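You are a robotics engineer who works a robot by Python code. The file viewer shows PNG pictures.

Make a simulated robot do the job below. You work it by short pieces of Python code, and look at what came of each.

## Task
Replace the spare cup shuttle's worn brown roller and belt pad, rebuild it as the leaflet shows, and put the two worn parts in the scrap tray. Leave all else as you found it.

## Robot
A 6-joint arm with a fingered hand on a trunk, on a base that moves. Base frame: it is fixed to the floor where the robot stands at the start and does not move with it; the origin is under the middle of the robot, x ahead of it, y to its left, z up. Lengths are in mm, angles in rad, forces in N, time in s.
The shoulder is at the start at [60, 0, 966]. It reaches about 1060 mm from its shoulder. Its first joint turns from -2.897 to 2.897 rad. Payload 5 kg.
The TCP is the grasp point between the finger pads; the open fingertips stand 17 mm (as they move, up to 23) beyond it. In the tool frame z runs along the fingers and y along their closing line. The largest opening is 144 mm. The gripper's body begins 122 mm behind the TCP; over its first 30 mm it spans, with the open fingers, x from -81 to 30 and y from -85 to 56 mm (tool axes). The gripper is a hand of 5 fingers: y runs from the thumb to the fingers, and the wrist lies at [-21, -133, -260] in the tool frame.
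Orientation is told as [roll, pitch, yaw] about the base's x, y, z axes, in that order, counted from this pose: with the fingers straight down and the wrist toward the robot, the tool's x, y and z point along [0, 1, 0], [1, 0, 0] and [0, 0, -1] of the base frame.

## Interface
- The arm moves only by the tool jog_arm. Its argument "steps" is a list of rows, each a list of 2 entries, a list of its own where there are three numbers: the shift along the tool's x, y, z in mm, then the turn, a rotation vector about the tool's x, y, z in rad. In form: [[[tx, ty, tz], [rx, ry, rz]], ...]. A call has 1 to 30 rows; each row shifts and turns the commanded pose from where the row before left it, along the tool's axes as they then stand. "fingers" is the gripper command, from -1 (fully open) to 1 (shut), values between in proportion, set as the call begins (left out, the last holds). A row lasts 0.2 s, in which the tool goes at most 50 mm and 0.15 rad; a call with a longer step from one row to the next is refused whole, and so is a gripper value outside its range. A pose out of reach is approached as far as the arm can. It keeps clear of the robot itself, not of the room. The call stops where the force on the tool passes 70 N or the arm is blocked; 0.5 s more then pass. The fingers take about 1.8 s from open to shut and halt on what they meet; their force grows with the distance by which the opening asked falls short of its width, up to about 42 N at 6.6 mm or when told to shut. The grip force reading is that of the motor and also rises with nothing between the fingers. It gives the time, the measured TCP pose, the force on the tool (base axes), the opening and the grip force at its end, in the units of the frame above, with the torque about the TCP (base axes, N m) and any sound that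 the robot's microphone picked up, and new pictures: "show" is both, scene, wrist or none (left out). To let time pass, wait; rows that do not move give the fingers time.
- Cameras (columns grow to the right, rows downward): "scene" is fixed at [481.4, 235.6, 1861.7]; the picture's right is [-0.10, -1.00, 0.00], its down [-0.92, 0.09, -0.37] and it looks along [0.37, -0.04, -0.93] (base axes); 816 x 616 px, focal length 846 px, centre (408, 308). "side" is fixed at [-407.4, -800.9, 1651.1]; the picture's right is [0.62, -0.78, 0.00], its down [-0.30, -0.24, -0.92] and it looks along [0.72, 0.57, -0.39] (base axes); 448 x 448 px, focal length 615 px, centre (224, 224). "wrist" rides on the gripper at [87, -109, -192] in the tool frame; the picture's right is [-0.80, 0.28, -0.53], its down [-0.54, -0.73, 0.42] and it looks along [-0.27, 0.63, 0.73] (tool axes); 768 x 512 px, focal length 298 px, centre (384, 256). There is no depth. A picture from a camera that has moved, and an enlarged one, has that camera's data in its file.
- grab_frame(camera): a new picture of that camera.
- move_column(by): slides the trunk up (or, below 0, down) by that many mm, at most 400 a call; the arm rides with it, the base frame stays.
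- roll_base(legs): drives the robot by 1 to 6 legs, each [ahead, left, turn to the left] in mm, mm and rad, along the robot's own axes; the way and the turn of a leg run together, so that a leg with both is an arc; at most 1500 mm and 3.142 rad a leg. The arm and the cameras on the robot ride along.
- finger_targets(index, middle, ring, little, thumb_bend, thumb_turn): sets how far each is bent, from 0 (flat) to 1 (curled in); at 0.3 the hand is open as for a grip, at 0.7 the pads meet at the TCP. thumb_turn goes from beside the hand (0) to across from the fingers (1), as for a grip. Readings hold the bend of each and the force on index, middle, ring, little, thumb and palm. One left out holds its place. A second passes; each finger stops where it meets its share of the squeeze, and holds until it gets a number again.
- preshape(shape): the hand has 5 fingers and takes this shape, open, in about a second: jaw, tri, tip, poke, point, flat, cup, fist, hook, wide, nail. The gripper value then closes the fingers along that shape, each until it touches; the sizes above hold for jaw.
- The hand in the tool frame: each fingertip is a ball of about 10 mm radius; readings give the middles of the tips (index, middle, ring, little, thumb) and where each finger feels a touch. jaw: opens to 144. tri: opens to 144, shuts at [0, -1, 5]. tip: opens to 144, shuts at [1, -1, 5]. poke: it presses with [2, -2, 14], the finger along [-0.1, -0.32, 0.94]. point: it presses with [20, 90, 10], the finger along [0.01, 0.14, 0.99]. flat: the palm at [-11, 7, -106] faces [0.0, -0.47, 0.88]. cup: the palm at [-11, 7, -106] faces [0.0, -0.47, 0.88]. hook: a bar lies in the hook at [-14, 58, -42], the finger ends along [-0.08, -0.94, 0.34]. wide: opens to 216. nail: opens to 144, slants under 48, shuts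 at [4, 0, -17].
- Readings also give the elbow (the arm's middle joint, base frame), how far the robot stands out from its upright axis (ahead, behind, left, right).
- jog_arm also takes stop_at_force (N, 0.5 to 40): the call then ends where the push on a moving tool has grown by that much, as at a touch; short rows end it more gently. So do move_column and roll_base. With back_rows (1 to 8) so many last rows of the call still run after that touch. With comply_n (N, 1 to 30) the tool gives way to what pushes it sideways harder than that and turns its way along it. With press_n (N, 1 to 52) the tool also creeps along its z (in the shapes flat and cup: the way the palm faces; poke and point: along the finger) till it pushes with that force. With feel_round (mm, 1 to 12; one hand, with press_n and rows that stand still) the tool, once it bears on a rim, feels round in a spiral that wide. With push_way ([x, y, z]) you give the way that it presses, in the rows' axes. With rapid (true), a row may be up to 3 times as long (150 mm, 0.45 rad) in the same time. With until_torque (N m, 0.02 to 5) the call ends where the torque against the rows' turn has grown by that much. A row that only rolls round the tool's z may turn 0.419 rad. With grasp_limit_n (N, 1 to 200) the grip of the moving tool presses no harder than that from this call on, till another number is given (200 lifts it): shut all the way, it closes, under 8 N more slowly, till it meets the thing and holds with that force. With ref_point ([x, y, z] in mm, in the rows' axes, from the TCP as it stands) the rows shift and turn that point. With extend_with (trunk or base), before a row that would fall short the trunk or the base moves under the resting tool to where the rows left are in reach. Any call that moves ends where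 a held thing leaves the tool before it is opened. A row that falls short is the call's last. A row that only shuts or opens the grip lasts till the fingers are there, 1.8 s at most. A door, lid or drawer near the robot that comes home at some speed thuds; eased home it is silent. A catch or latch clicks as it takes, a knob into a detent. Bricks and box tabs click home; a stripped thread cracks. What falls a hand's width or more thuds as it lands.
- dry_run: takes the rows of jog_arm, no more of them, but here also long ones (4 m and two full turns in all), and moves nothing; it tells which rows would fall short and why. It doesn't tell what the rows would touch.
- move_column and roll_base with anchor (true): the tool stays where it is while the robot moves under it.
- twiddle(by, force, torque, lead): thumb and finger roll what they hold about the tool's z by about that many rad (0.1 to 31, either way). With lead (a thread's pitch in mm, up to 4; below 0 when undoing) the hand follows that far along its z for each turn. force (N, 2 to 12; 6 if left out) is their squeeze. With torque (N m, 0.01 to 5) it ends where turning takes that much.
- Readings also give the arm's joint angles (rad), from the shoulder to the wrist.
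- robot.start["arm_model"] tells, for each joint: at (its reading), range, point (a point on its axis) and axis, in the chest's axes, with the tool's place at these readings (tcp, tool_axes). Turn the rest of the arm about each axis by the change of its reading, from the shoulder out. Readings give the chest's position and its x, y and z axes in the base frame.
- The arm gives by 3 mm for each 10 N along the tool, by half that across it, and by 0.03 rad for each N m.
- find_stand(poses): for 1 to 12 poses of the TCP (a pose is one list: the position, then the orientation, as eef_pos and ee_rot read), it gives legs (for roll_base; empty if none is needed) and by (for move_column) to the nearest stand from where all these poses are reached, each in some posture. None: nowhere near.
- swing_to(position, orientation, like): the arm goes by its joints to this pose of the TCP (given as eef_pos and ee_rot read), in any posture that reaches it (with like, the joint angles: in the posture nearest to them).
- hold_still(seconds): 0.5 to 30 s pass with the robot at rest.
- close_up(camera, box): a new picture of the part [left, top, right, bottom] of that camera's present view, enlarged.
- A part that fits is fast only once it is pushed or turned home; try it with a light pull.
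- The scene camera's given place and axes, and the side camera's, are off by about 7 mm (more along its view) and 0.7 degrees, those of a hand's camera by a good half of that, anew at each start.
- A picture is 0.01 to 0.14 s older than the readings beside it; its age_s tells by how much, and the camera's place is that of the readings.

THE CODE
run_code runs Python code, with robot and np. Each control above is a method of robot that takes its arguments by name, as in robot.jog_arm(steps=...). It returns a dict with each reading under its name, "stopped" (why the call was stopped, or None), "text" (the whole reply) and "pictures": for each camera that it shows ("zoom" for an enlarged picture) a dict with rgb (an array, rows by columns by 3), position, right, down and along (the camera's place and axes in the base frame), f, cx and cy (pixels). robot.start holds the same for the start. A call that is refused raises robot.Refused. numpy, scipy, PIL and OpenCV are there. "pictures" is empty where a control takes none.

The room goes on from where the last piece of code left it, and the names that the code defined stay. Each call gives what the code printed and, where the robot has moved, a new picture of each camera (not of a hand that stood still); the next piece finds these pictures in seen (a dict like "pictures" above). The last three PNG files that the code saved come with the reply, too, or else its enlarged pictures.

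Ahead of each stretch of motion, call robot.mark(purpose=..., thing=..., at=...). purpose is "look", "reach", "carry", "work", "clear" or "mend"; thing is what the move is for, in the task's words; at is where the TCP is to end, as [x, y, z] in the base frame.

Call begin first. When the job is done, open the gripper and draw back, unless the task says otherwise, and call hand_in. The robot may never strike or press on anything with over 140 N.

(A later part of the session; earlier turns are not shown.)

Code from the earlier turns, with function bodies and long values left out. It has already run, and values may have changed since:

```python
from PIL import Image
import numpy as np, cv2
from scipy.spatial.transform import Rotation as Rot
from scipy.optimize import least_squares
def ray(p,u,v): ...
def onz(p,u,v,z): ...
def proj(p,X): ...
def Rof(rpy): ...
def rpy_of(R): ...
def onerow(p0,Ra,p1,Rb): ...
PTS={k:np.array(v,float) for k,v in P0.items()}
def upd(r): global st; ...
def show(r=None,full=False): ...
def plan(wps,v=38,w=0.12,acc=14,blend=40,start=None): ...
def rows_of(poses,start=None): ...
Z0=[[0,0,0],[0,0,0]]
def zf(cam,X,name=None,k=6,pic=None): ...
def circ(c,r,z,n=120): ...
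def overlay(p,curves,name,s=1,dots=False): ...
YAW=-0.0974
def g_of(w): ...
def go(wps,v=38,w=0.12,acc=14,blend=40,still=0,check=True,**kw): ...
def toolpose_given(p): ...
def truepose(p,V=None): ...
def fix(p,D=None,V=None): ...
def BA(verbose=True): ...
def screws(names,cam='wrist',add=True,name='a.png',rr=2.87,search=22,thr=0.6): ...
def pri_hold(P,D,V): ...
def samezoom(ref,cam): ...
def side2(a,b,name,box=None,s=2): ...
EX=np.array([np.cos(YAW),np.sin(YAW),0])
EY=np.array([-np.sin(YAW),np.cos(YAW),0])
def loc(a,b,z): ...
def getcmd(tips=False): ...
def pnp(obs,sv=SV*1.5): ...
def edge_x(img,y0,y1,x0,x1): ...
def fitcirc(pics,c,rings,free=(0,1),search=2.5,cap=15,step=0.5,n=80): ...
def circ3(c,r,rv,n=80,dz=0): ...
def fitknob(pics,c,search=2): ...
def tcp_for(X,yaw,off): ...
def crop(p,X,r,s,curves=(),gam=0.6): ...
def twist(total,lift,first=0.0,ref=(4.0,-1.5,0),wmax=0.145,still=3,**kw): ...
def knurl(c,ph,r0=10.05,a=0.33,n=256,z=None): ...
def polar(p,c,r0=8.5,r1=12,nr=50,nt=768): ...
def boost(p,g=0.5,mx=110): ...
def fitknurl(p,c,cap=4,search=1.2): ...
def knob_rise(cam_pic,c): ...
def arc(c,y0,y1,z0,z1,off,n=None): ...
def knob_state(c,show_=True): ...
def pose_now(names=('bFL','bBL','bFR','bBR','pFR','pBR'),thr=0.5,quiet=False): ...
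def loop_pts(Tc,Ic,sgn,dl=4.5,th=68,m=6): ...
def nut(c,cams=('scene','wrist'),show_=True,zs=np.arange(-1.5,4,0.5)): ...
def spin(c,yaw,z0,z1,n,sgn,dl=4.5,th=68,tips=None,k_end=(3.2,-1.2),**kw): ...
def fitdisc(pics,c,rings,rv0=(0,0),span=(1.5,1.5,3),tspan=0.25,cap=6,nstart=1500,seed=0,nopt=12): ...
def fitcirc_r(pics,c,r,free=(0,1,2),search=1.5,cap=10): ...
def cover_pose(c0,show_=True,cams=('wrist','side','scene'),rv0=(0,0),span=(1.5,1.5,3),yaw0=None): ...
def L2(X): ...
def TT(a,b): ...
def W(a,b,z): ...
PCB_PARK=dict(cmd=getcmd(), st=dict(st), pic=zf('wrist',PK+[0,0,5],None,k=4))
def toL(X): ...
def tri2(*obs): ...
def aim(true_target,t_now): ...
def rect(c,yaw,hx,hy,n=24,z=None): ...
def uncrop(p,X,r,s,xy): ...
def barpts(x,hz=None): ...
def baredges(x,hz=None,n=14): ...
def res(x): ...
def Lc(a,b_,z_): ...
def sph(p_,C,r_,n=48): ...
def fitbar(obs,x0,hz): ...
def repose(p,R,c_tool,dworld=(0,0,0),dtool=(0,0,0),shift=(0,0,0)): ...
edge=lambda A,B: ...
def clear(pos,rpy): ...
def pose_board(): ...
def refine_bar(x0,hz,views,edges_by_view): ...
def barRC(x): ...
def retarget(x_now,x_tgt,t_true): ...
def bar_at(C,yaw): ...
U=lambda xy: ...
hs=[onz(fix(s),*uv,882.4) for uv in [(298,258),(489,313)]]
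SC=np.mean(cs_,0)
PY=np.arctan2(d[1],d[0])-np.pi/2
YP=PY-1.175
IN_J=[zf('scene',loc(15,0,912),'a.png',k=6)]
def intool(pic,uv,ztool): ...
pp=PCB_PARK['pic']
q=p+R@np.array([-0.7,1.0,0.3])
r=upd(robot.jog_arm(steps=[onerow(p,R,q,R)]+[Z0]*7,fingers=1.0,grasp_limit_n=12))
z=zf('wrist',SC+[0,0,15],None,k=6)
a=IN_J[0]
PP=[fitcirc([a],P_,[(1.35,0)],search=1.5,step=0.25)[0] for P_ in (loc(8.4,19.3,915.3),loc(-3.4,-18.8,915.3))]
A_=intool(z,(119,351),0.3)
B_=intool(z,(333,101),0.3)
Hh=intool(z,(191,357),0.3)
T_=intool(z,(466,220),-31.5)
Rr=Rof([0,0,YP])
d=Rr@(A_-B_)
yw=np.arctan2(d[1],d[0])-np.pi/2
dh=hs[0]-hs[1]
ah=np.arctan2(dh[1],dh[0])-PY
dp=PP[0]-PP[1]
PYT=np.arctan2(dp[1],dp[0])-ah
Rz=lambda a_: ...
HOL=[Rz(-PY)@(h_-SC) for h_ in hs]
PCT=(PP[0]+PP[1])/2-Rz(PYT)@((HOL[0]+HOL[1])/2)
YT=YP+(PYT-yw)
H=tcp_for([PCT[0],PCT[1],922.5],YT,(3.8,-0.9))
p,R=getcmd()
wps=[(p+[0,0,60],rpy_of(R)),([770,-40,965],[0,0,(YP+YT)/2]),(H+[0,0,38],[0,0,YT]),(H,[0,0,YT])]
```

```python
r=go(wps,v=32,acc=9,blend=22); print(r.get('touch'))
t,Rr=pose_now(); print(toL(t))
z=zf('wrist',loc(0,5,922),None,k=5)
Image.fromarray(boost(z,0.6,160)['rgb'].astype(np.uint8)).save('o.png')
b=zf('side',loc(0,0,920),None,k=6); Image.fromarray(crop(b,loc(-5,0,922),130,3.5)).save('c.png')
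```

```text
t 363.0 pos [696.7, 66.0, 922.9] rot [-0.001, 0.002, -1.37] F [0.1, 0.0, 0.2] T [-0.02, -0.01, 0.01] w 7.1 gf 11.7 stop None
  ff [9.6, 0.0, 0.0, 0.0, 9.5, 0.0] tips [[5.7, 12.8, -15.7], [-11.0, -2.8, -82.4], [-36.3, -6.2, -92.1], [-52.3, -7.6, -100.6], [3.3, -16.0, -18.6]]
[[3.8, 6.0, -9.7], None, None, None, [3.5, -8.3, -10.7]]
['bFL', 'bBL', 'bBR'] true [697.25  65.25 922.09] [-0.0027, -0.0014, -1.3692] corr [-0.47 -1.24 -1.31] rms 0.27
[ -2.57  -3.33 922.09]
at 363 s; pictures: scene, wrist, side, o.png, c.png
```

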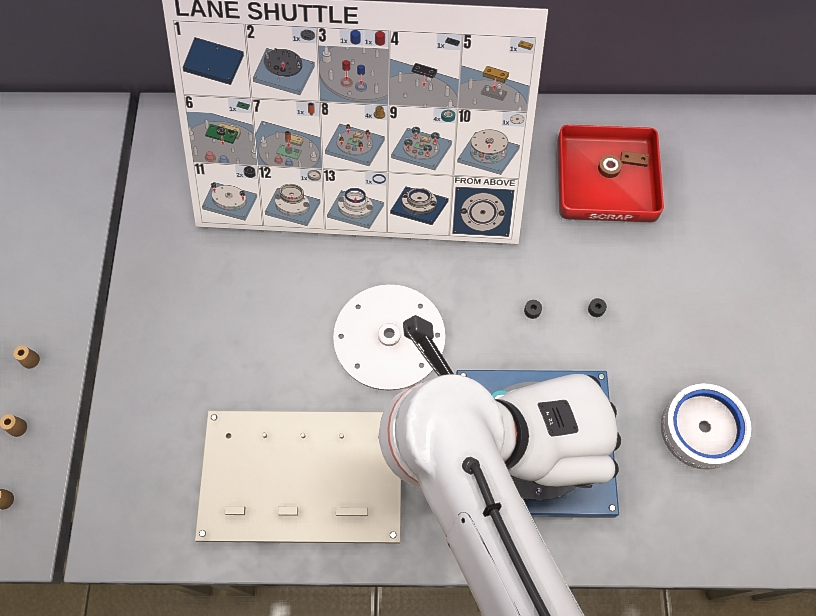

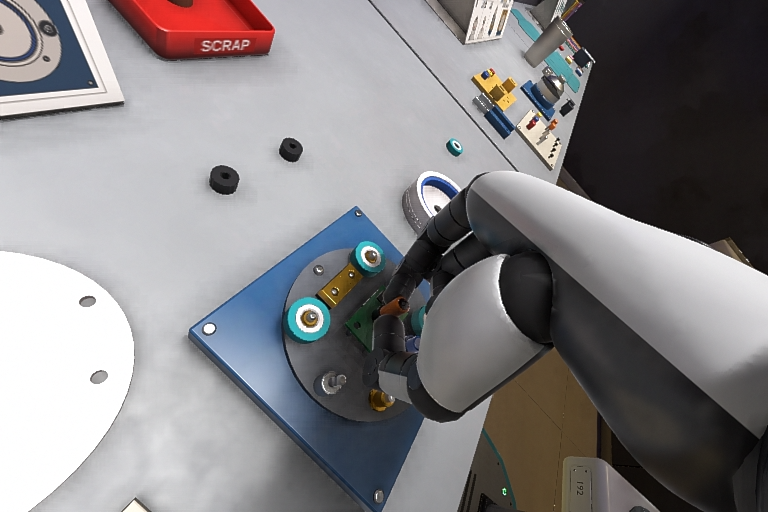

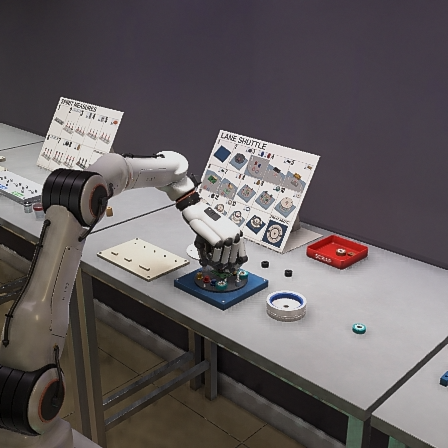

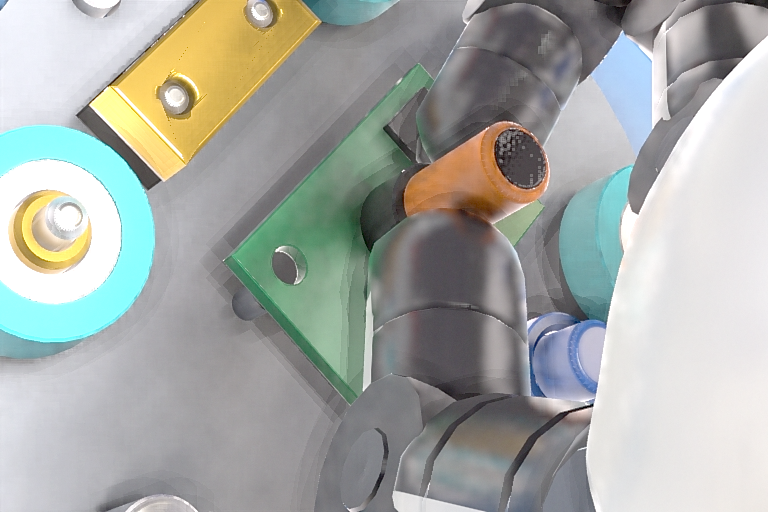

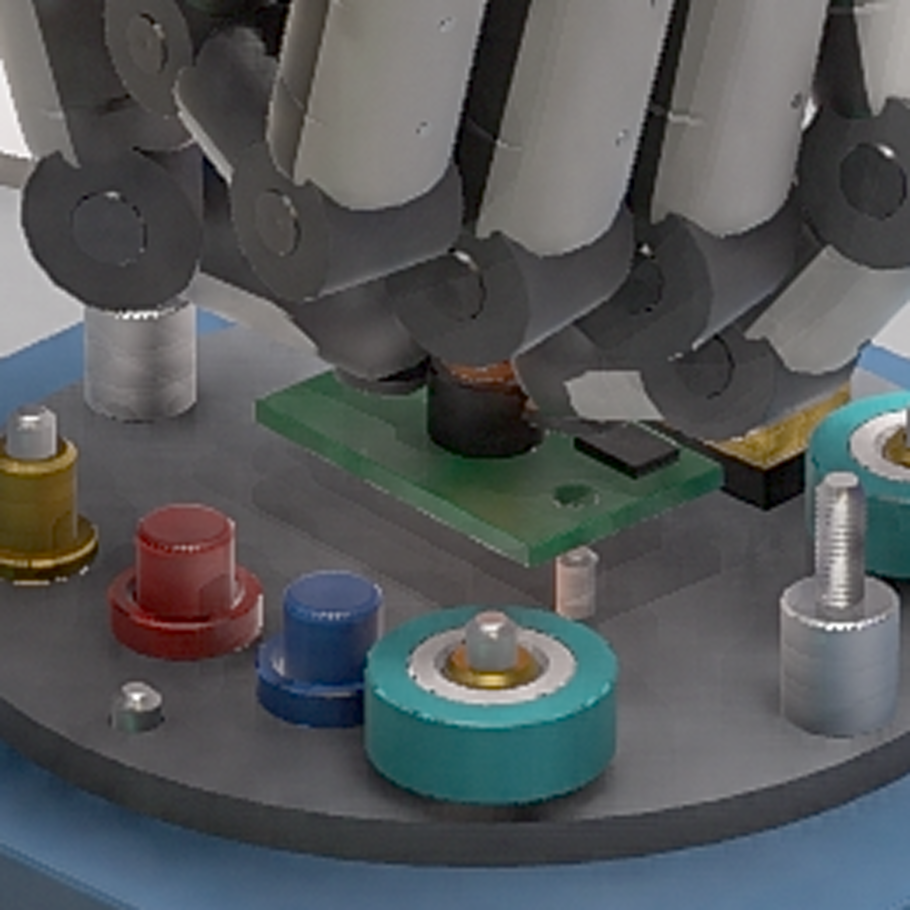

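```python
U=lambda xy: uncrop(b,loc(-5,0,922),130,3.5,xy)
PX,PYH,PT=15.85,24.9,2.6
obs=[(b,U((256,402)),(-PX,PYH,0)),(b,U((256,421)),(-PX,PYH,-PT)),(b,U((528,545)),(-PX,-PYH,0)),(b,U((528,565)),(-PX,-PYH,-PT)),(b,U((722,468)),(PX,-PYH,0)),(b,U((722,486)),(PX,-PYH,-PT)),(b,U((576,493)),(-2.98,-18.85,0)),
     (z,(230,258),(PX,PYH,0)),(z,(421,63),(PX,-PYH,0)),(z,(545,203),(-PX,-PYH,0)),(z,(290,264),(9.0,19.14,0)),(z,(521,158),(0,-0.2,31.8))]
def fitgen(obs,x0):
    def res(x):
        P=barpts(x); return np.concatenate([(proj(fix(p_),P(*q))-np.array(uv))*(1 if p_['cam']=='side' else 0.4) for p_,uv,q in obs])
    s_=least_squares(res,np.array(x0,float),loss='soft_l1'); return s_.x,np.round(s_.fun,1)
XP,e=fitgen(obs,[0,0,922,0,0,0]); print(XP,e)
P=barpts(XP); print('hole bottoms',toL(P(9,19.14,-PT)),toL(P(-2.98,-18.85,-PT)),'pins',[toL(x) for x in PP])
print('right pin side residual',proj(fix(b),PP[1])-U((576,553)), 'BL',toL(onz(fix(z),67,213,926.5)),'pinL',toL(onz(fix(z),177,95,921)))
for zt in (-18,-20,-22):
    B=onz(fix(b),*U((110,230)),t[2]-zt); A=onz(fix(z),363,468,t[2]-zt); print(zt,'right face',np.round(Rr.T@(B-t),1),toL(B),'left face',np.round(Rr.T@(A-t),1),toL(A))
```

```text
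[  0.58  -0.2  922.75   0.02   0.02  -0.06] [ 0.  -0.2 -0.1 -0.2  1.1 -0.   0.9 -0.3 -0.1 -0.2 -0.3  0.1 -0.2  0.7  0.8 -1.  -0.3 -0.2  0.7  1.1 -0.7  0.5 -0.3  0.4]
hole bottoms [ 10.65  18.41 920.22] [ -3.57 -18.8  919.96] pins [array([  8.21,  19.08, 915.3 ]), array([ -3.68, -18.79, 915.3 ])]
right pin side residual [-0.58 -1.17] BL [ 39.01  38.86 926.5 ] pinL [ 39.5   10.98 921.  ]
-18 right face [  2.  -53.3 -18.1] [-16.31  48.27 940.09] left face [  6.  -44.3 -18.1] [ -9.87  40.79 940.09]
-20 right face [ -1.5 -51.4 -20.1] [-19.13  45.39 942.09] left face [  6.9 -45.1 -20.1] [ -9.19  41.8  942.09]
-22 right face [ -5.1 -49.5 -22.1] [-21.95  42.51 944.09] left face [  7.9 -45.8 -22.1] [ -8.51  42.82 944.09]
at 363 s; pictures: none, as the robot has not moved
```

```python
pn,Rn=retarget(XP,[-0.45,-0.05,919.2,0.01,0.01,0.0],t); print(pn,rpy_of(Rn),getcmd()[0])
r=go([(pn,rpy_of(Rn))],v=2,w=0.03,acc=2); print(r.get('touch'))
t,Rr=pose_now(); print(toL(t))
z=zf('wrist',loc(0,5,919),None,k=5)
Image.fromarray(boost(z,0.6,160)['rgb'].astype(np.uint8)).save('o.png')
b=zf('side',loc(0,0,920),None,k=6); Image.fromarray(crop(b,loc(-2,0,918),80,5.5)).save('c.png')
```

```text
[694.92  66.6  918.43] [ 0.01 -0.01 -1.31] [695.75  66.55 922.  ]
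t 363.9 pos [694.7, 67.1, 918.2] rot [0.009, -0.005, -1.311] F [0.4, 0.2, -0.6] T [-0.02, 0.02, -0.03] w 7.1 gf 11.7 stop None
  ff [9.7, 0.1, 0.1, 0.1, 9.5, 0.2] tips [[5.7, 12.8, -15.7], [-11.0, -2.8, -82.4], [-36.3, -6.2, -92.1], [-52.3, -7.6, -100.6], [3.3, -16.0, -18.6]]
[[4.3, 6.3, -9.4], None, None, None, [3.5, -8.1, -10.2]]
['bBR'] true [695.35  66.83 920.08] [0.0065, -0.0068, -1.3115] corr [ 1.11 -1.63  1.81] rms 0.1
[ -4.61  -1.95 920.08]
at 364 s; pictures: scene, wrist, side, o.png, c.png
```

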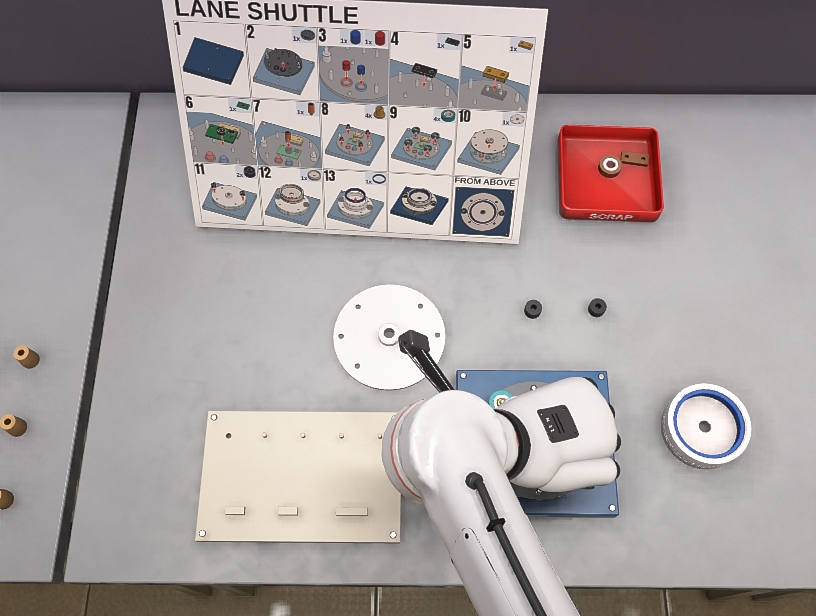

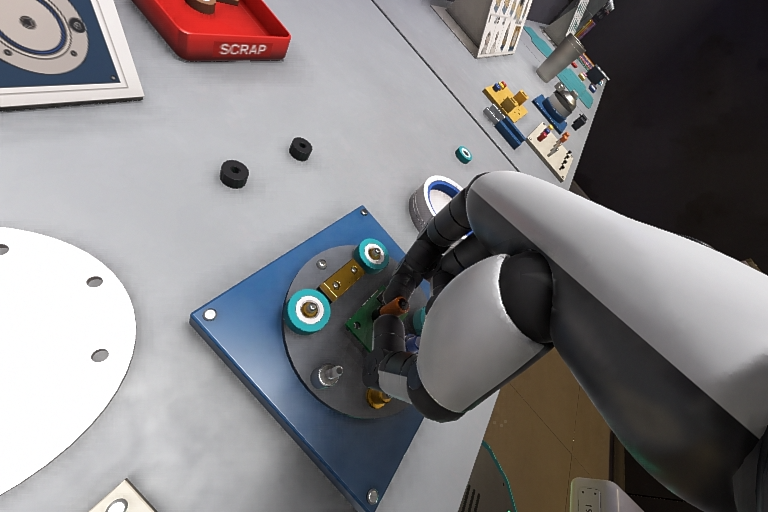

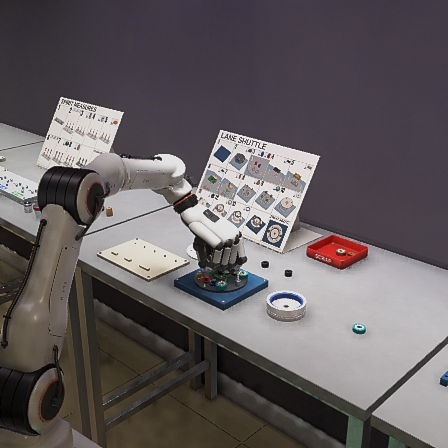

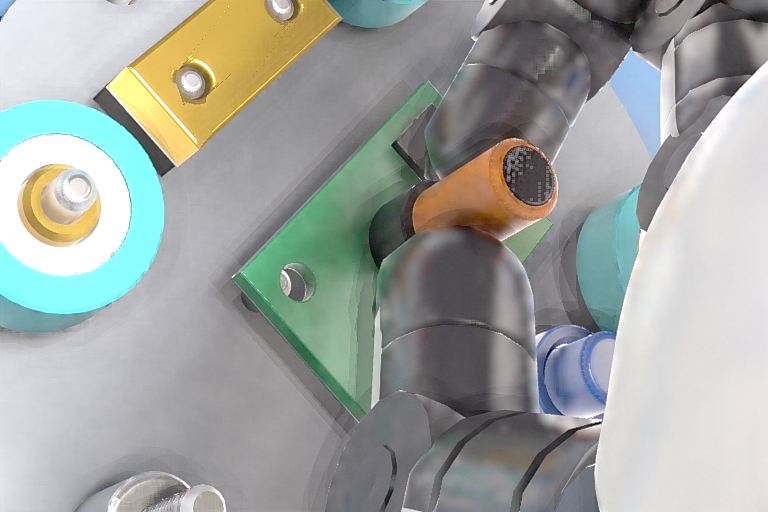

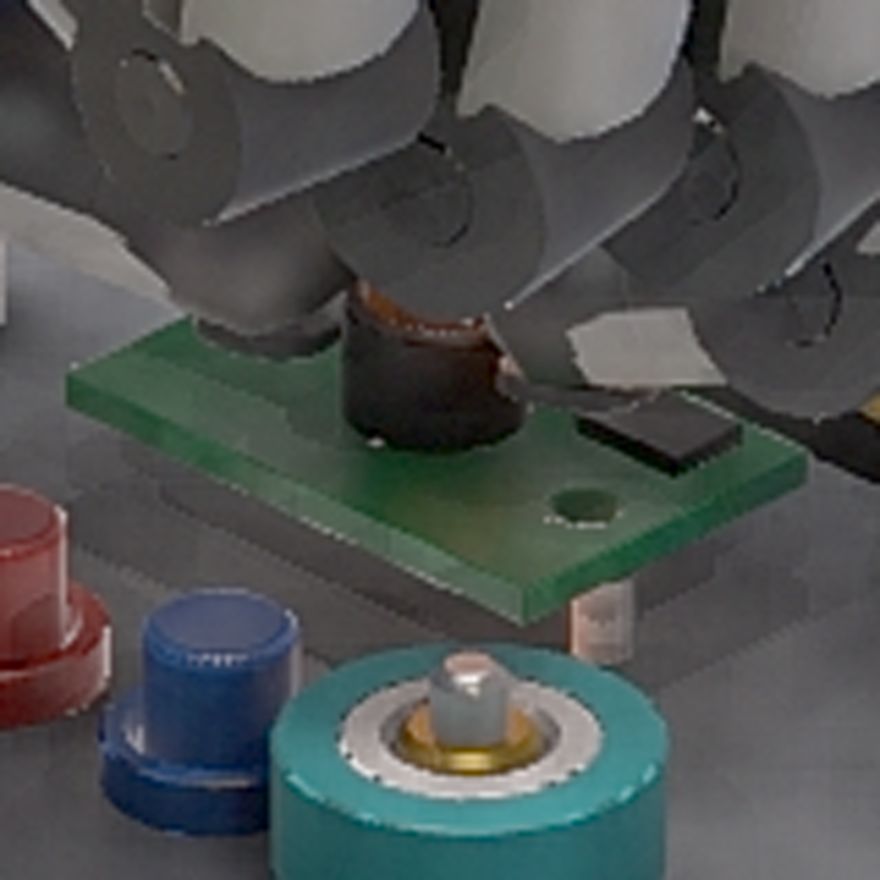

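```python
def pose2(names=('bFL','bBL','bFR','bBR','pFR','pBR')):
    import io,contextlib
    with contextlib.redirect_stdout(io.StringIO()):
        o=screws(list(names),name=None,add=False,thr=0.6,search=36)
        if o: pnp(o)
    return pose_now(names)
t,Rr=pose2(); print(toL(t))
U=lambda xy: uncrop(b,loc(-2,0,918),80,5.5,xy)
obs=[(b,U((67,375)),(-PX,PYH,0)),(b,U((67,405)),(-PX,PYH,-PT)),(b,U((524,594)),(-PX,-PYH,0)),(b,U((524,626)),(-PX,-PYH,-PT)),(b,U((807,456)),(PX,-PYH,0)),(b,U((807,483)),(PX,-PYH,-PT)),(b,U((586,505)),(-2.98,-18.85,0)),
     (z,(239,274),(PX,PYH,0)),(z,(429,80),(PX,-PYH,0)),(z,(553,222),(-PX,-PYH,0)),(z,(297,282),(9.0,19.14,0)),(z,(529,175),(0,-0.2,31.8))]
XP,e=fitgen(obs,[0,0,920,0,0,0]); print(XP,e)
P=barpts(XP); print('hole bottoms',toL(P(9,19.14,-PT)),toL(P(-2.98,-18.85,-PT)),'pins',[toL(x) for x in PP])
print('BL',toL(onz(fix(z),77,187,926.5)),'pinL',toL(onz(fix(z),192,80,921)))
print('pin R x in side',proj(fix(b),PP[1]),U((602,600)),'hole',U((586,505)))
```

```text
['bFL', 'bBL', 'bBR'] true [695.3   66.31 919.37] [0.0104, -0.0067, -1.3126] corr [ 1.05 -2.15  1.09] rms 0.65
[ -4.61  -2.47 919.37]
[ -1.64   0.71 919.69   0.02   0.    -0.  ] [-0.1 -0.  -0.1 -0.1  0.4 -0.3  0.3 -0.7  0.1 -0.1  0.   0.3 -0.2  0.8  0.6 -0.6 -0.6 -0.   0.2  0.5 -0.2  0.1 -0.1  0.6]
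hole bottoms [  7.39  19.88 917.41] [ -4.66 -18.08 916.75] pins [array([  8.21,  19.08, 915.3 ]), array([ -3.68, -18.79, 915.3 ])]
BL [ 38.6  38.9 926.5] pinL [ 39.52  11.08 921.  ]
pin R x in side [249.99 250.83] [250.45 259.09] hole [247.55 241.82]
at 364 s; pictures: 3090_zoom.png, 3091_zoom.png, 3092_zoom.png
```

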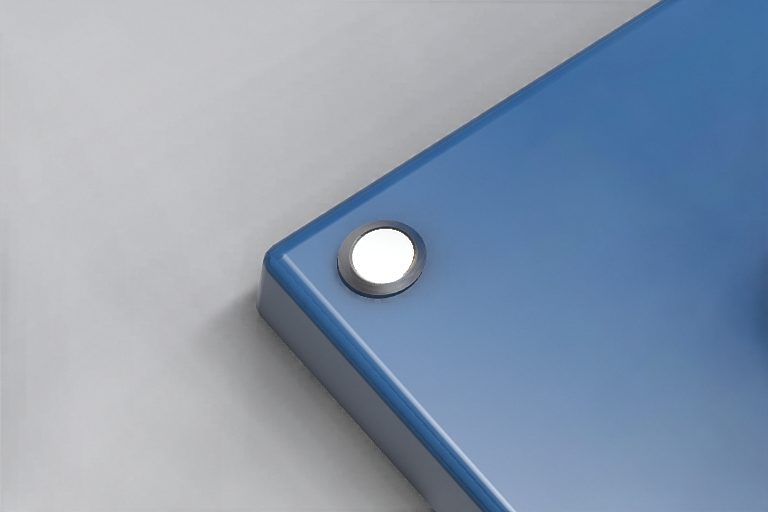

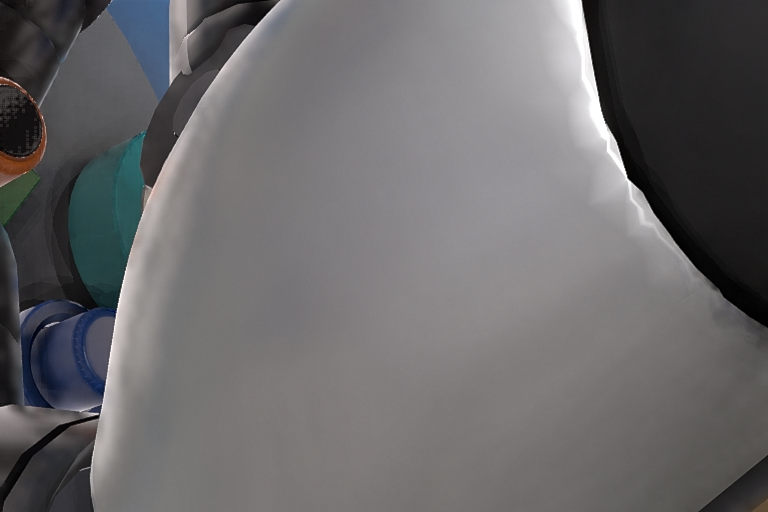

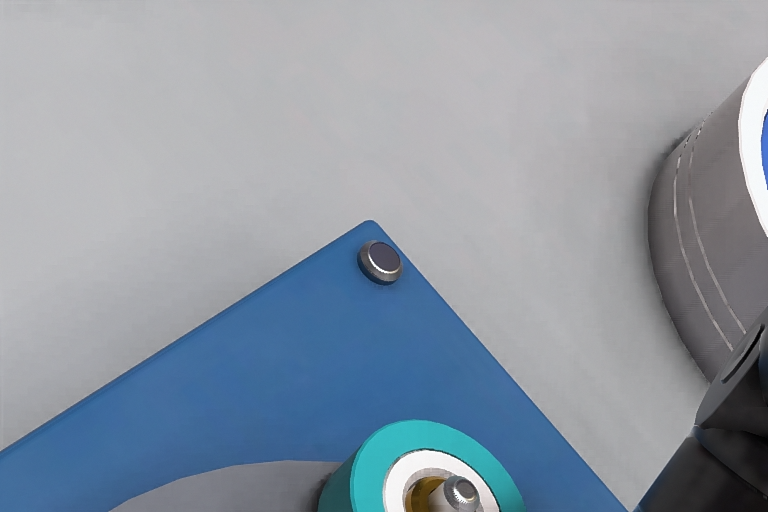

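```python
p,R=getcmd(); rp=rpy_of(R)
q=p+EX*0.65-EY*0.55
robot.mark(purpose='work',thing='sensor board',at=[float(q[0]),float(q[1]),909])
r=go([(q+[0,0,-0.8],rp),(q+[0,0,-6.0],rp)],v=1.3,acc=1.5,blend=0.2,stop_at_force=3.0); print(r.get('touch'))
t,Rr=pose2(); print(toL(t))
z=zf('wrist',loc(0,5,915),None,k=5)
Image.fromarray(boost(z,0.6,160)['rgb'].astype(np.uint8)).save('o.png')
b=zf('side',loc(0,0,920),None,k=6); Image.fromarray(crop(b,loc(-2,0,914),80,5.5)).save('c.png')
```

```text
t 365.3 pos [695.7, 67.1, 913.6] rot [0.009, -0.005, -1.311] F [0.3, -0.3, -0.4] T [-0.02, 0.01, -0.02] w 7.1 gf 12.2 stop None
  ff [9.7, 0.0, 0.1, 0.1, 9.5, 0.0] tips [[5.7, 12.8, -15.7], [-11.0, -2.8, -82.4], [-36.3, -6.2, -92.1], [-52.3, -7.6, -100.6], [3.3, -16.0, -18.6]]
[[3.8, 6.7, -10.3], None, None, None, [3.6, -7.8, -10.0]]
['bFL', 'bBL', 'bBR'] true [696.62  65.1  914.05] [0.0097, -0.0068, -1.31] corr [ 1.19 -1.78  1.45] rms 0.58
[ -3.17  -3.54 914.05]
at 365 s; pictures: scene, wrist, side, o.png, c.png
```

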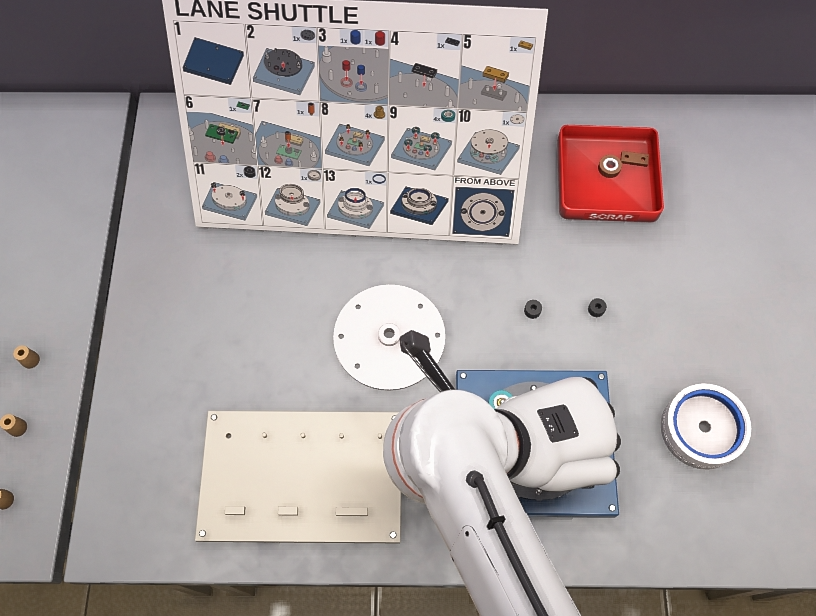

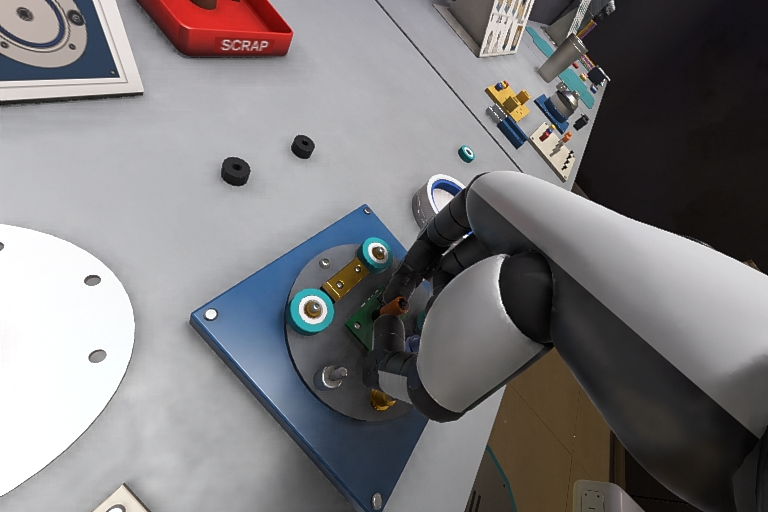

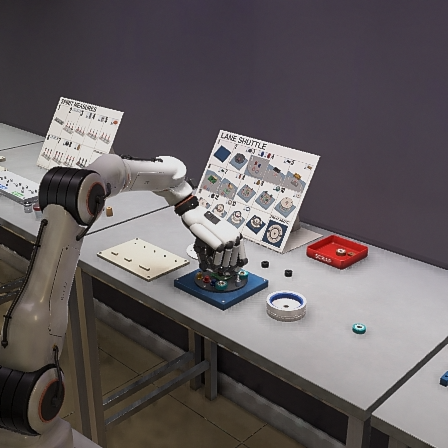

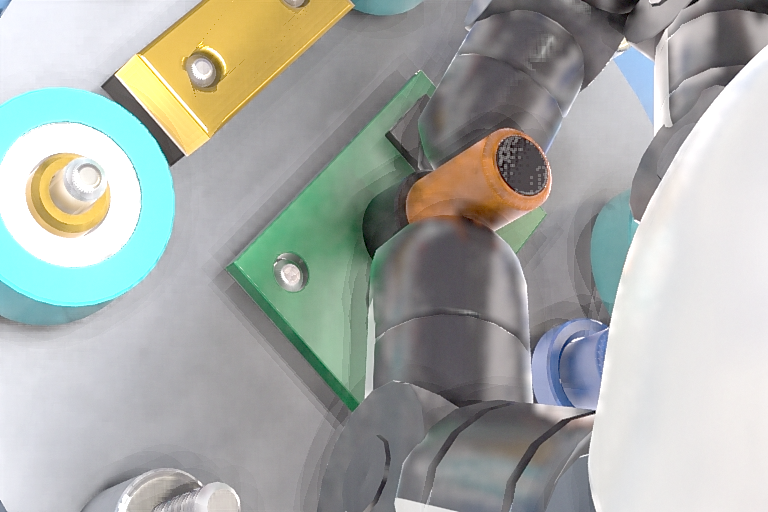

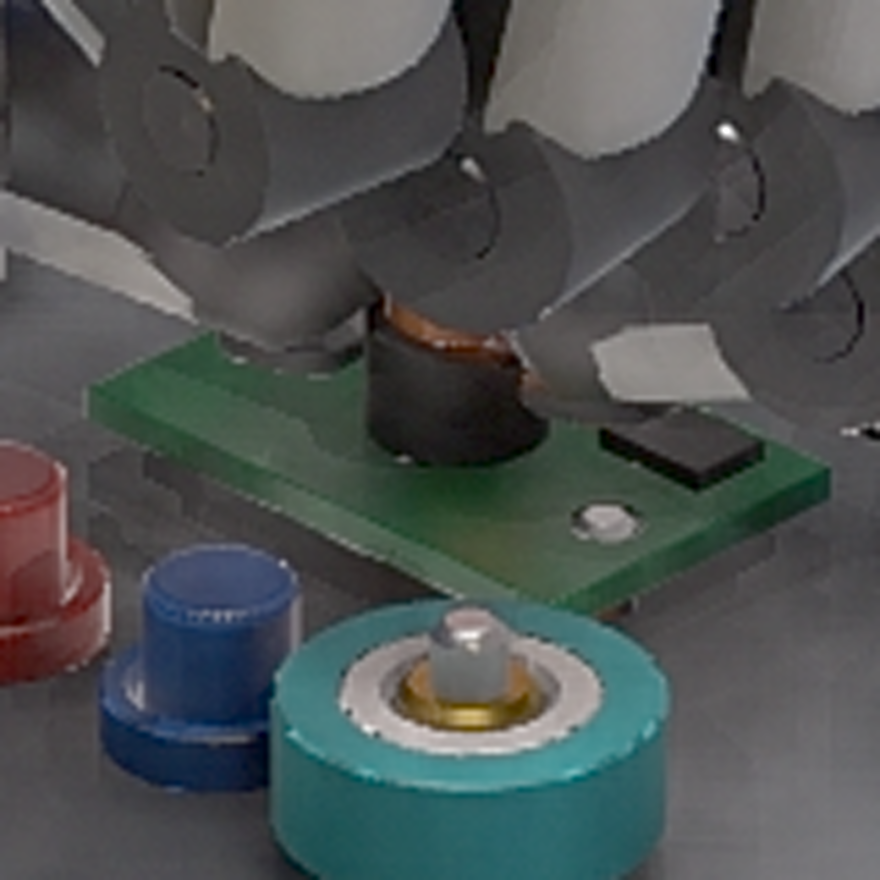

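```python
p,R=getcmd(); rp=rpy_of(R)
r=go([(p+[0,0,-7.5],rp)],v=1.5,acc=1.5,stop_at_force=6.0); print(r.get('touch'),getcmd()[0])
t,Rr=pose2(); print(toL(t))
z=zf('wrist',loc(0,5,912),None,k=5)
XF=np.array([-0.6,-0.05,909.5,0,0,0]); P=barpts(XF)
def pcbedges(X_):
    P=barpts(X_); s=np.linspace(0,1,16)[:,None]; cs=[(PX,PYH),(PX,-PYH),(-PX,-PYH),(-PX,PYH)]
    return [P(*cs[i],0)*(1-s)+P(*cs[(i+1)%4],0)*s for i in range(4)]+[np.array([P(6.3*np.cos(a_),6.3*np.sin(a_),31.3) for a_ in np.linspace(0,6.28,24)])]
overlay(boost(z,0.6,160),pcbedges(XF),'o.png',dots=True)
b=zf('side',loc(0,0,920),None,k=6); Image.fromarray(crop(b,loc(-2,0,912),80,5.5,pcbedges(XF))).save('c.png')
```

```text
t 367.3 pos [696.1, 65.9, 909.1] rot [0.01, -0.007, -1.308] F [0.0, 1.2, 1.7] T [0.0, -0.01, 0.0] w 7.6 gf 12.1 stop stopped in row 6: the force on the tool changed by as much as was asked; the commanded pose now lies on the row's line, as far along as the tool got
  ff [9.9, 0.1, 0.0, 0.0, 10.0, 0.0] tips [[5.7, 12.8, -15.7], [-11.0, -2.8, -82.4], [-36.3, -6.2, -92.1], [-52.3, -7.6, -100.6], [3.3, -16.0, -18.6]]
[[4.6, 6.2, -8.8], None, None, None, [4.6, -8.2, -9.5]] [695.75  66.05 907.8 ]
['bFL', 'bBL', 'bBR'] true [696.8   65.08 909.19] [0.0108, -0.0076, -1.3093] corr [ 0.32 -1.82 -0.08] rms 0.65
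[ -3.    -3.55 909.19]
at 367 s; pictures: scene, wrist, side, o.png, c.png
```

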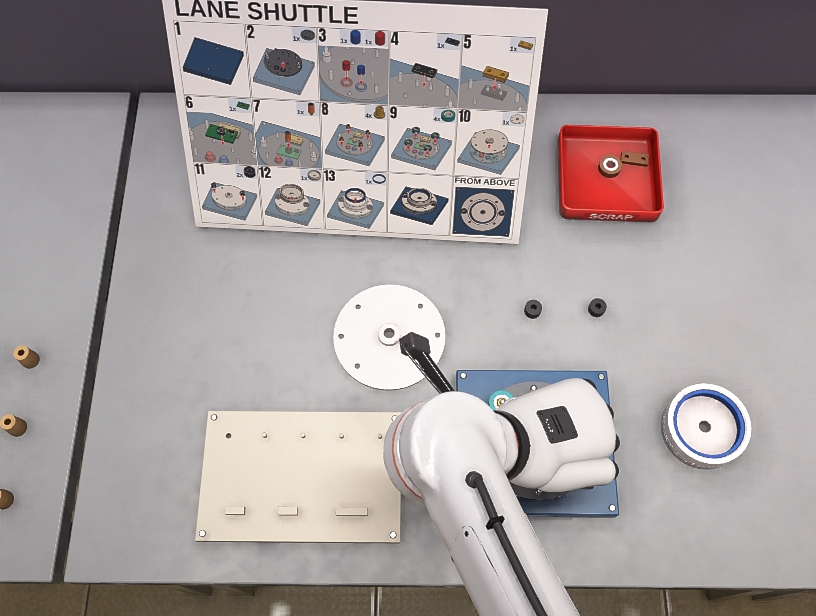

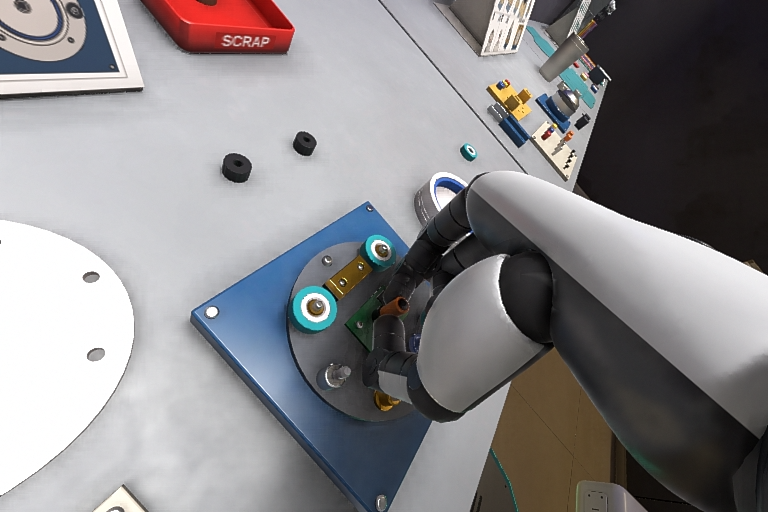

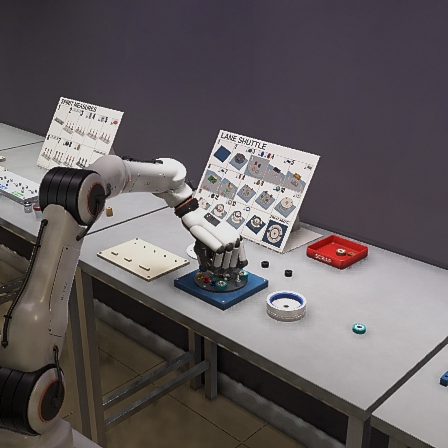

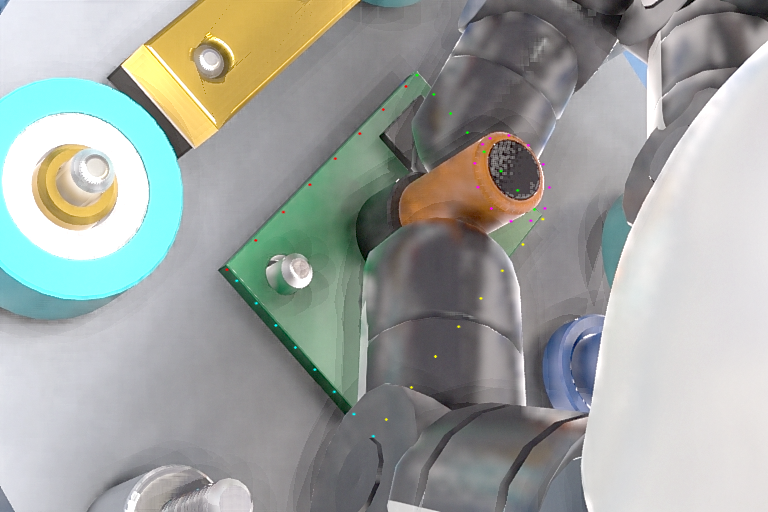

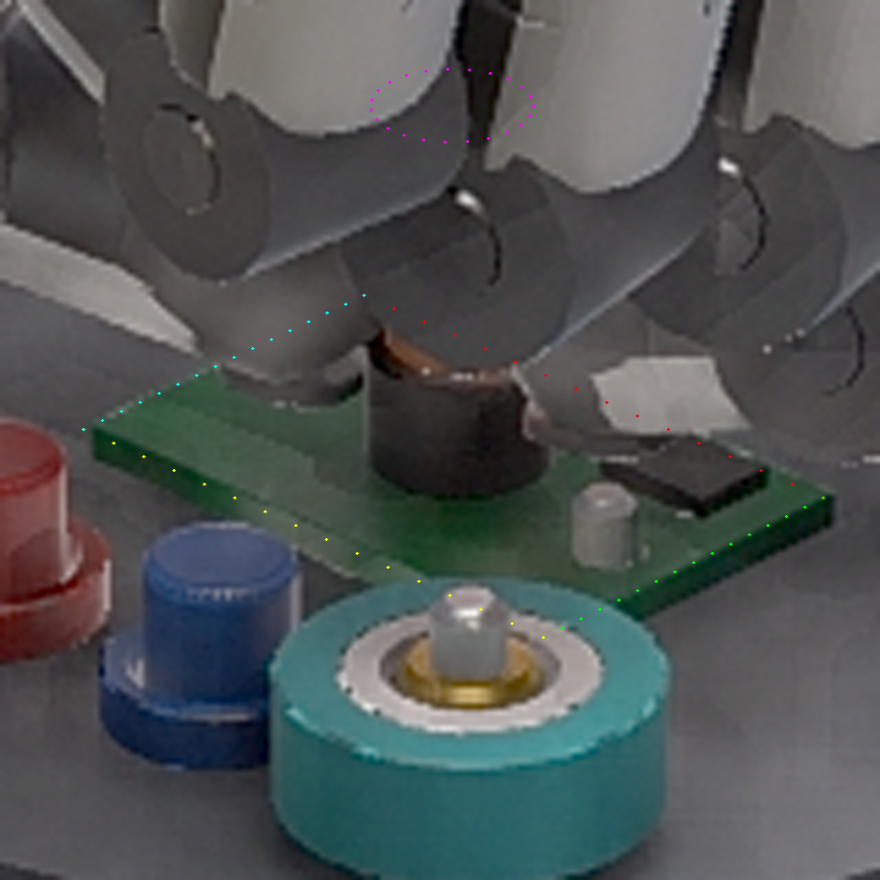

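```python
robot.mark(purpose='clear',thing='sensor board',at=[696,66,965])
r=upd(robot.jog_arm(steps=[Z0]*4,fingers=g_of(18))); show(r)
RO=PTS['rol'].copy(); RY=YAW-0.08
HR=tcp_for([RO[0],RO[1],875.8],RY,(3.5,-0.6))
p,R=getcmd()
wps=[(p+[0,0,62],rpy_of(R)),([715,-130,975],[0,0,-0.7]),(HR+[0,0,70],[0,0,RY]),(HR+[0,0,18],[0,0,RY])]
poses=plan(wps,38,0.12,14,22,start=(p,R)); rows=rows_of(poses,start=(p,R)); print(len(rows),robot.dry_run(steps=rows)['text'][:60])
k=next(i for i,(q,_) in enumerate(poses) if q[2]>950); print(k)
r=upd(robot.jog_arm(steps=rows[:k+1])); show(r)
robot.mark(purpose='reach',thing='new roller',at=[float(x) for x in HR])
r=go(wps[1:],blend=30,fingers=g_of(38))
z=zf('wrist',RO,'w.png',k=5)
b=zf('side',RO,'b.png',k=6)
IN_K=[zf('scene',loc(-5,5,915),'a.png',k=6),zf('side',loc(0,0,920),None,k=6)]
```

```text
t 369.4 pos [696.0, 65.8, 908.9] rot [0.009, -0.004, -1.309] F [0.9, -0.7, 0.5] T [0.02, -0.02, 0.02] w 19.0 gf 0.0 stop None
  ff [0.0, 0.0, 0.0, 0.1, 0.0, 0.1] tips [[4.3, 20.1, -16.1], [-12.5, -6.6, -67.6], [-34.8, -10.9, -79.5], [-50.7, -11.2, -86.3], [3.3, -20.4, -18.0]]
15 every row is in reach
fingertips at the last pose, as now be
2
t 370.5 pos [696.6, 49.6, 970.8] rot [0.008, -0.007, -1.262] F [0.8, 1.0, -0.4] T [-0.01, 0.03, 0.03] w 19.2 gf 0.0 stop None
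  ff [0.1, 0.0, 0.0, 0.0, 0.0, 0.0] tips [[4.3, 20.1, -16.1], [-12.5, -6.6, -67.6], [-34.9, -9.6, -77.1], [-50.7, -11.2, -86.3], [3.3, -20.4, -18.0]]
t 374.3 pos [729.8, -311.6, 894.1] rot [0.001, -0.001, -0.182] F [0.4, 0.3, -0.1] T [0.0, -0.03, -0.01] w 35.7 gf 0.0 stop None
  ff [0.1, 0.1, 0.0, 0.0, 0.1, 0.0] tips [[3.0, 28.6, -15.8], [-12.5, -6.6, -67.6], [-34.9, -9.6, -77.1], [-50.7, -11.2, -86.3], [2.0, -30.2, -17.8]]
at 374 s; pictures: scene, wrist, side, w.png, b.png, a.png
```

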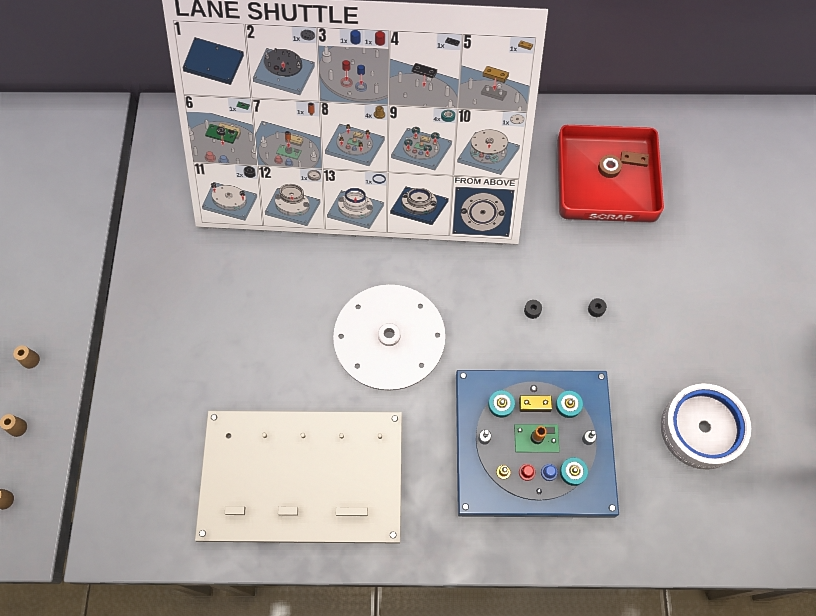

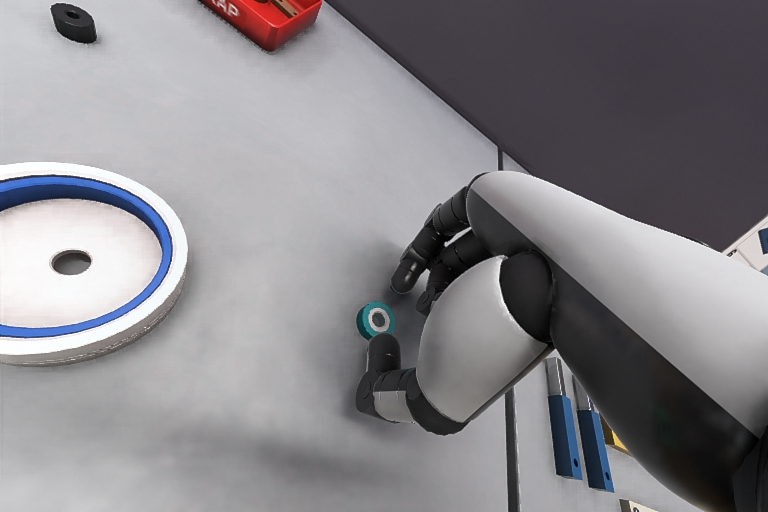

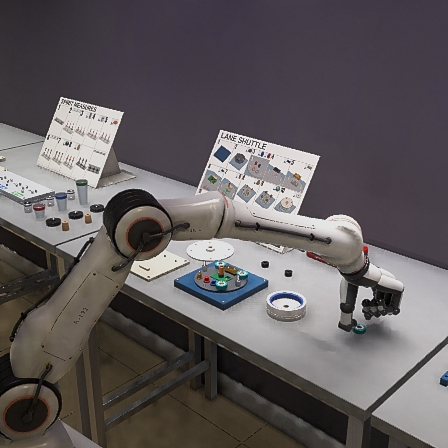

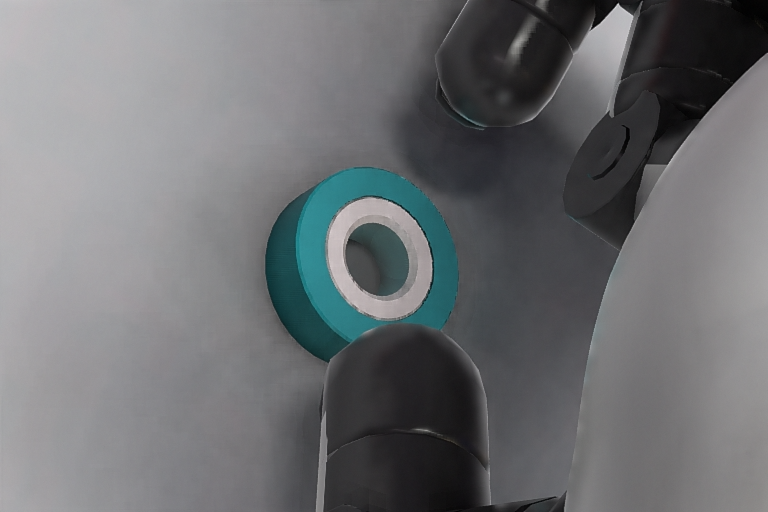

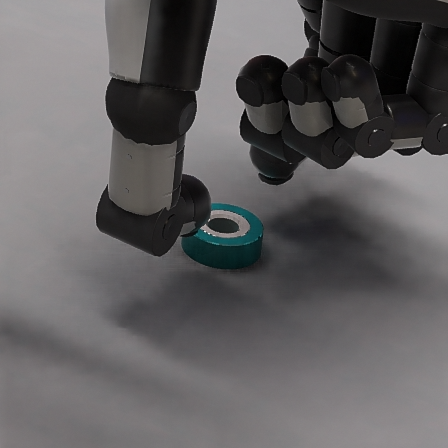

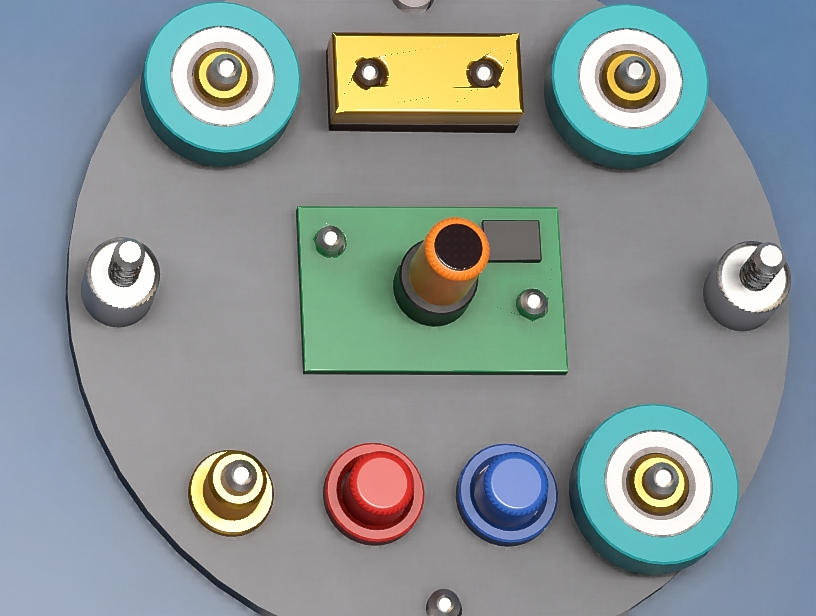

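```python
t,Rr=truepose(z)
c1,s1=fitcirc([z],RO,[(14.7,0),(10.0,0)],search=3); print(c1,s1,'in tool',Rr.T@(c1-t))
c2,s2=fitcirc([z,b],RO,[(14.7,0),(10.0,0)],free=(0,1,2),search=3); print(c2,s2,'in tool',Rr.T@(c2-t))
overlay(z,[circ(c1,14.9,c1[2],40),circ(c1,10,c1[2],40),circ(c1,14.9,880,40),circ(c1,5.6,c1[2]-1,40)],'o.png',dots=True)
a=IN_K[0]
FLA,s=fitcirc([a],loc(-39.3,39.0,926.5),[(1.5,0)],search=2,step=0.25); print(toL(FLA),s)
FLB,s=fitcirc([a],loc(-39.3,39.0,921),[(5.0,0)],search=2,step=0.25); print(toL(FLB),s)
for nm,P_ in [('sL',loc(0,59.3,937.7)),('sR',loc(0,-58.8,937.7)),('sens',loc(-0.4,0,941.2))]:
    c_,s=fitcirc([a,IN_K[1]],P_,[(2.0 if nm!='sens' else 4.6,0)],free=(0,1,2),search=2,step=0.25); print(nm,toL(c_),s)
```

```text
[ 729.32 -308.82  892.05] 0.5319985358843815 in tool [ 2.3  -1.26  3.29]
[ 729.49 -308.98  891.79] 0.553384403367074 in tool [ 2.18 -1.06  3.54]
[-39.43  39.11 926.5 ] 0.9023623129899058
[-38.54  38.87 921.  ] 0.8952756844963542
sL [ -0.32  59.51 938.32] 0.8310585644930456
sR [ -0.13 -59.5  937.81] 0.7637774943804048
sens [  0.29  -1.04 941.17] 0.9336940133388509
at 374 s; pictures: o.png
```

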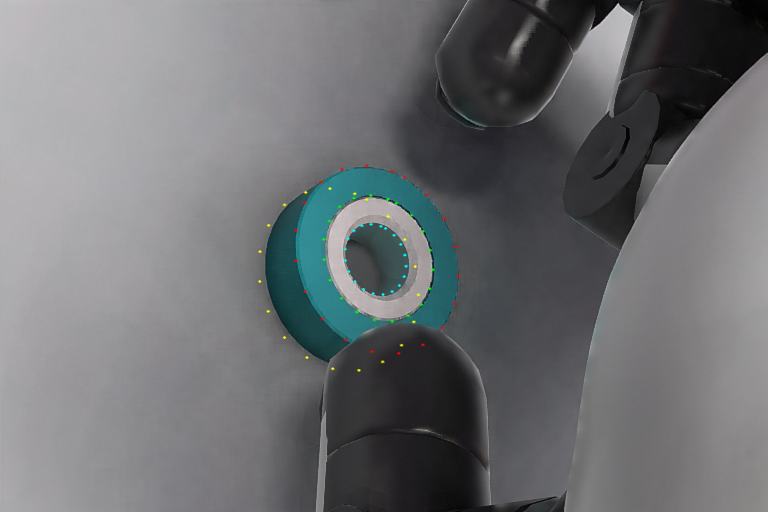

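```python
p,R=getcmd(); rp=[0,0,RY]; print(p)
q=p+R@np.array([-0.7,0,0]); q[2]=872.5
r=go([(q+[0,0,6],rp)],v=6,acc=4)
r=go([(q,rp)],v=1.8,acc=2,stop_at_force=2.0); print(r.get('touch'),getcmd()[0])
z=zf('wrist',RO,None,k=6); t,Rr=truepose(z)
c1,s1=fitcirc([z],RO,[(14.7,0),(10.0,0)],search=3); print(c1,s1,'in tool',Rr.T@(c1-t))
overlay(z,[circ(c1,14.9,c1[2],40),circ(c1,10,c1[2],40),circ(c1,14.9,881,40)],'o.png',dots=True)
```

```text
[ 729.9 -313.   894. ]
t 375.5 pos [728.6, -312.5, 878.4] rot [0.001, -0.001, -0.182] F [-0.8, 0.7, -0.1] T [-0.03, 0.02, 0.01] w 35.7 gf 0.2 stop None
  ff [0.0, 0.0, 0.1, 0.1, 0.0, 0.1] tips [[3.0, 28.6, -15.8], [-12.5, -6.6, -67.6], [-34.9, -9.6, -77.1], [-50.7, -11.2, -86.3], [2.0, -30.2, -17.8]]
t 377.2 pos [730.1, -312.9, 875.5] rot [0.002, -0.001, -0.182] F [-0.5, -0.2, 1.4] T [0.05, -0.05, 0.0] w 35.6 gf 0.0 stop stopped in row 4: the force on the tool changed by as much as was asked; the commanded pose now lies on the row's line, as far along as the tool got
  ff [0.9, 0.0, 0.0, 0.0, 0.0, 0.1] tips [[3.0, 28.6, -15.8], [-12.5, -6.6, -67.6], [-34.9, -9.6, -77.1], [-50.7, -11.2, -86.3], [2.0, -30.2, -17.8]]
[[8.0, 24.2, -4.9], None, None, None, None] [ 729.85 -313.55  874.  ]
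[ 729.08 -307.92  892.05] 0.5032319074543545 in tool [  3.92  -1.31 -17.44]
at 377 s; pictures: scene, wrist, side, o.png
```

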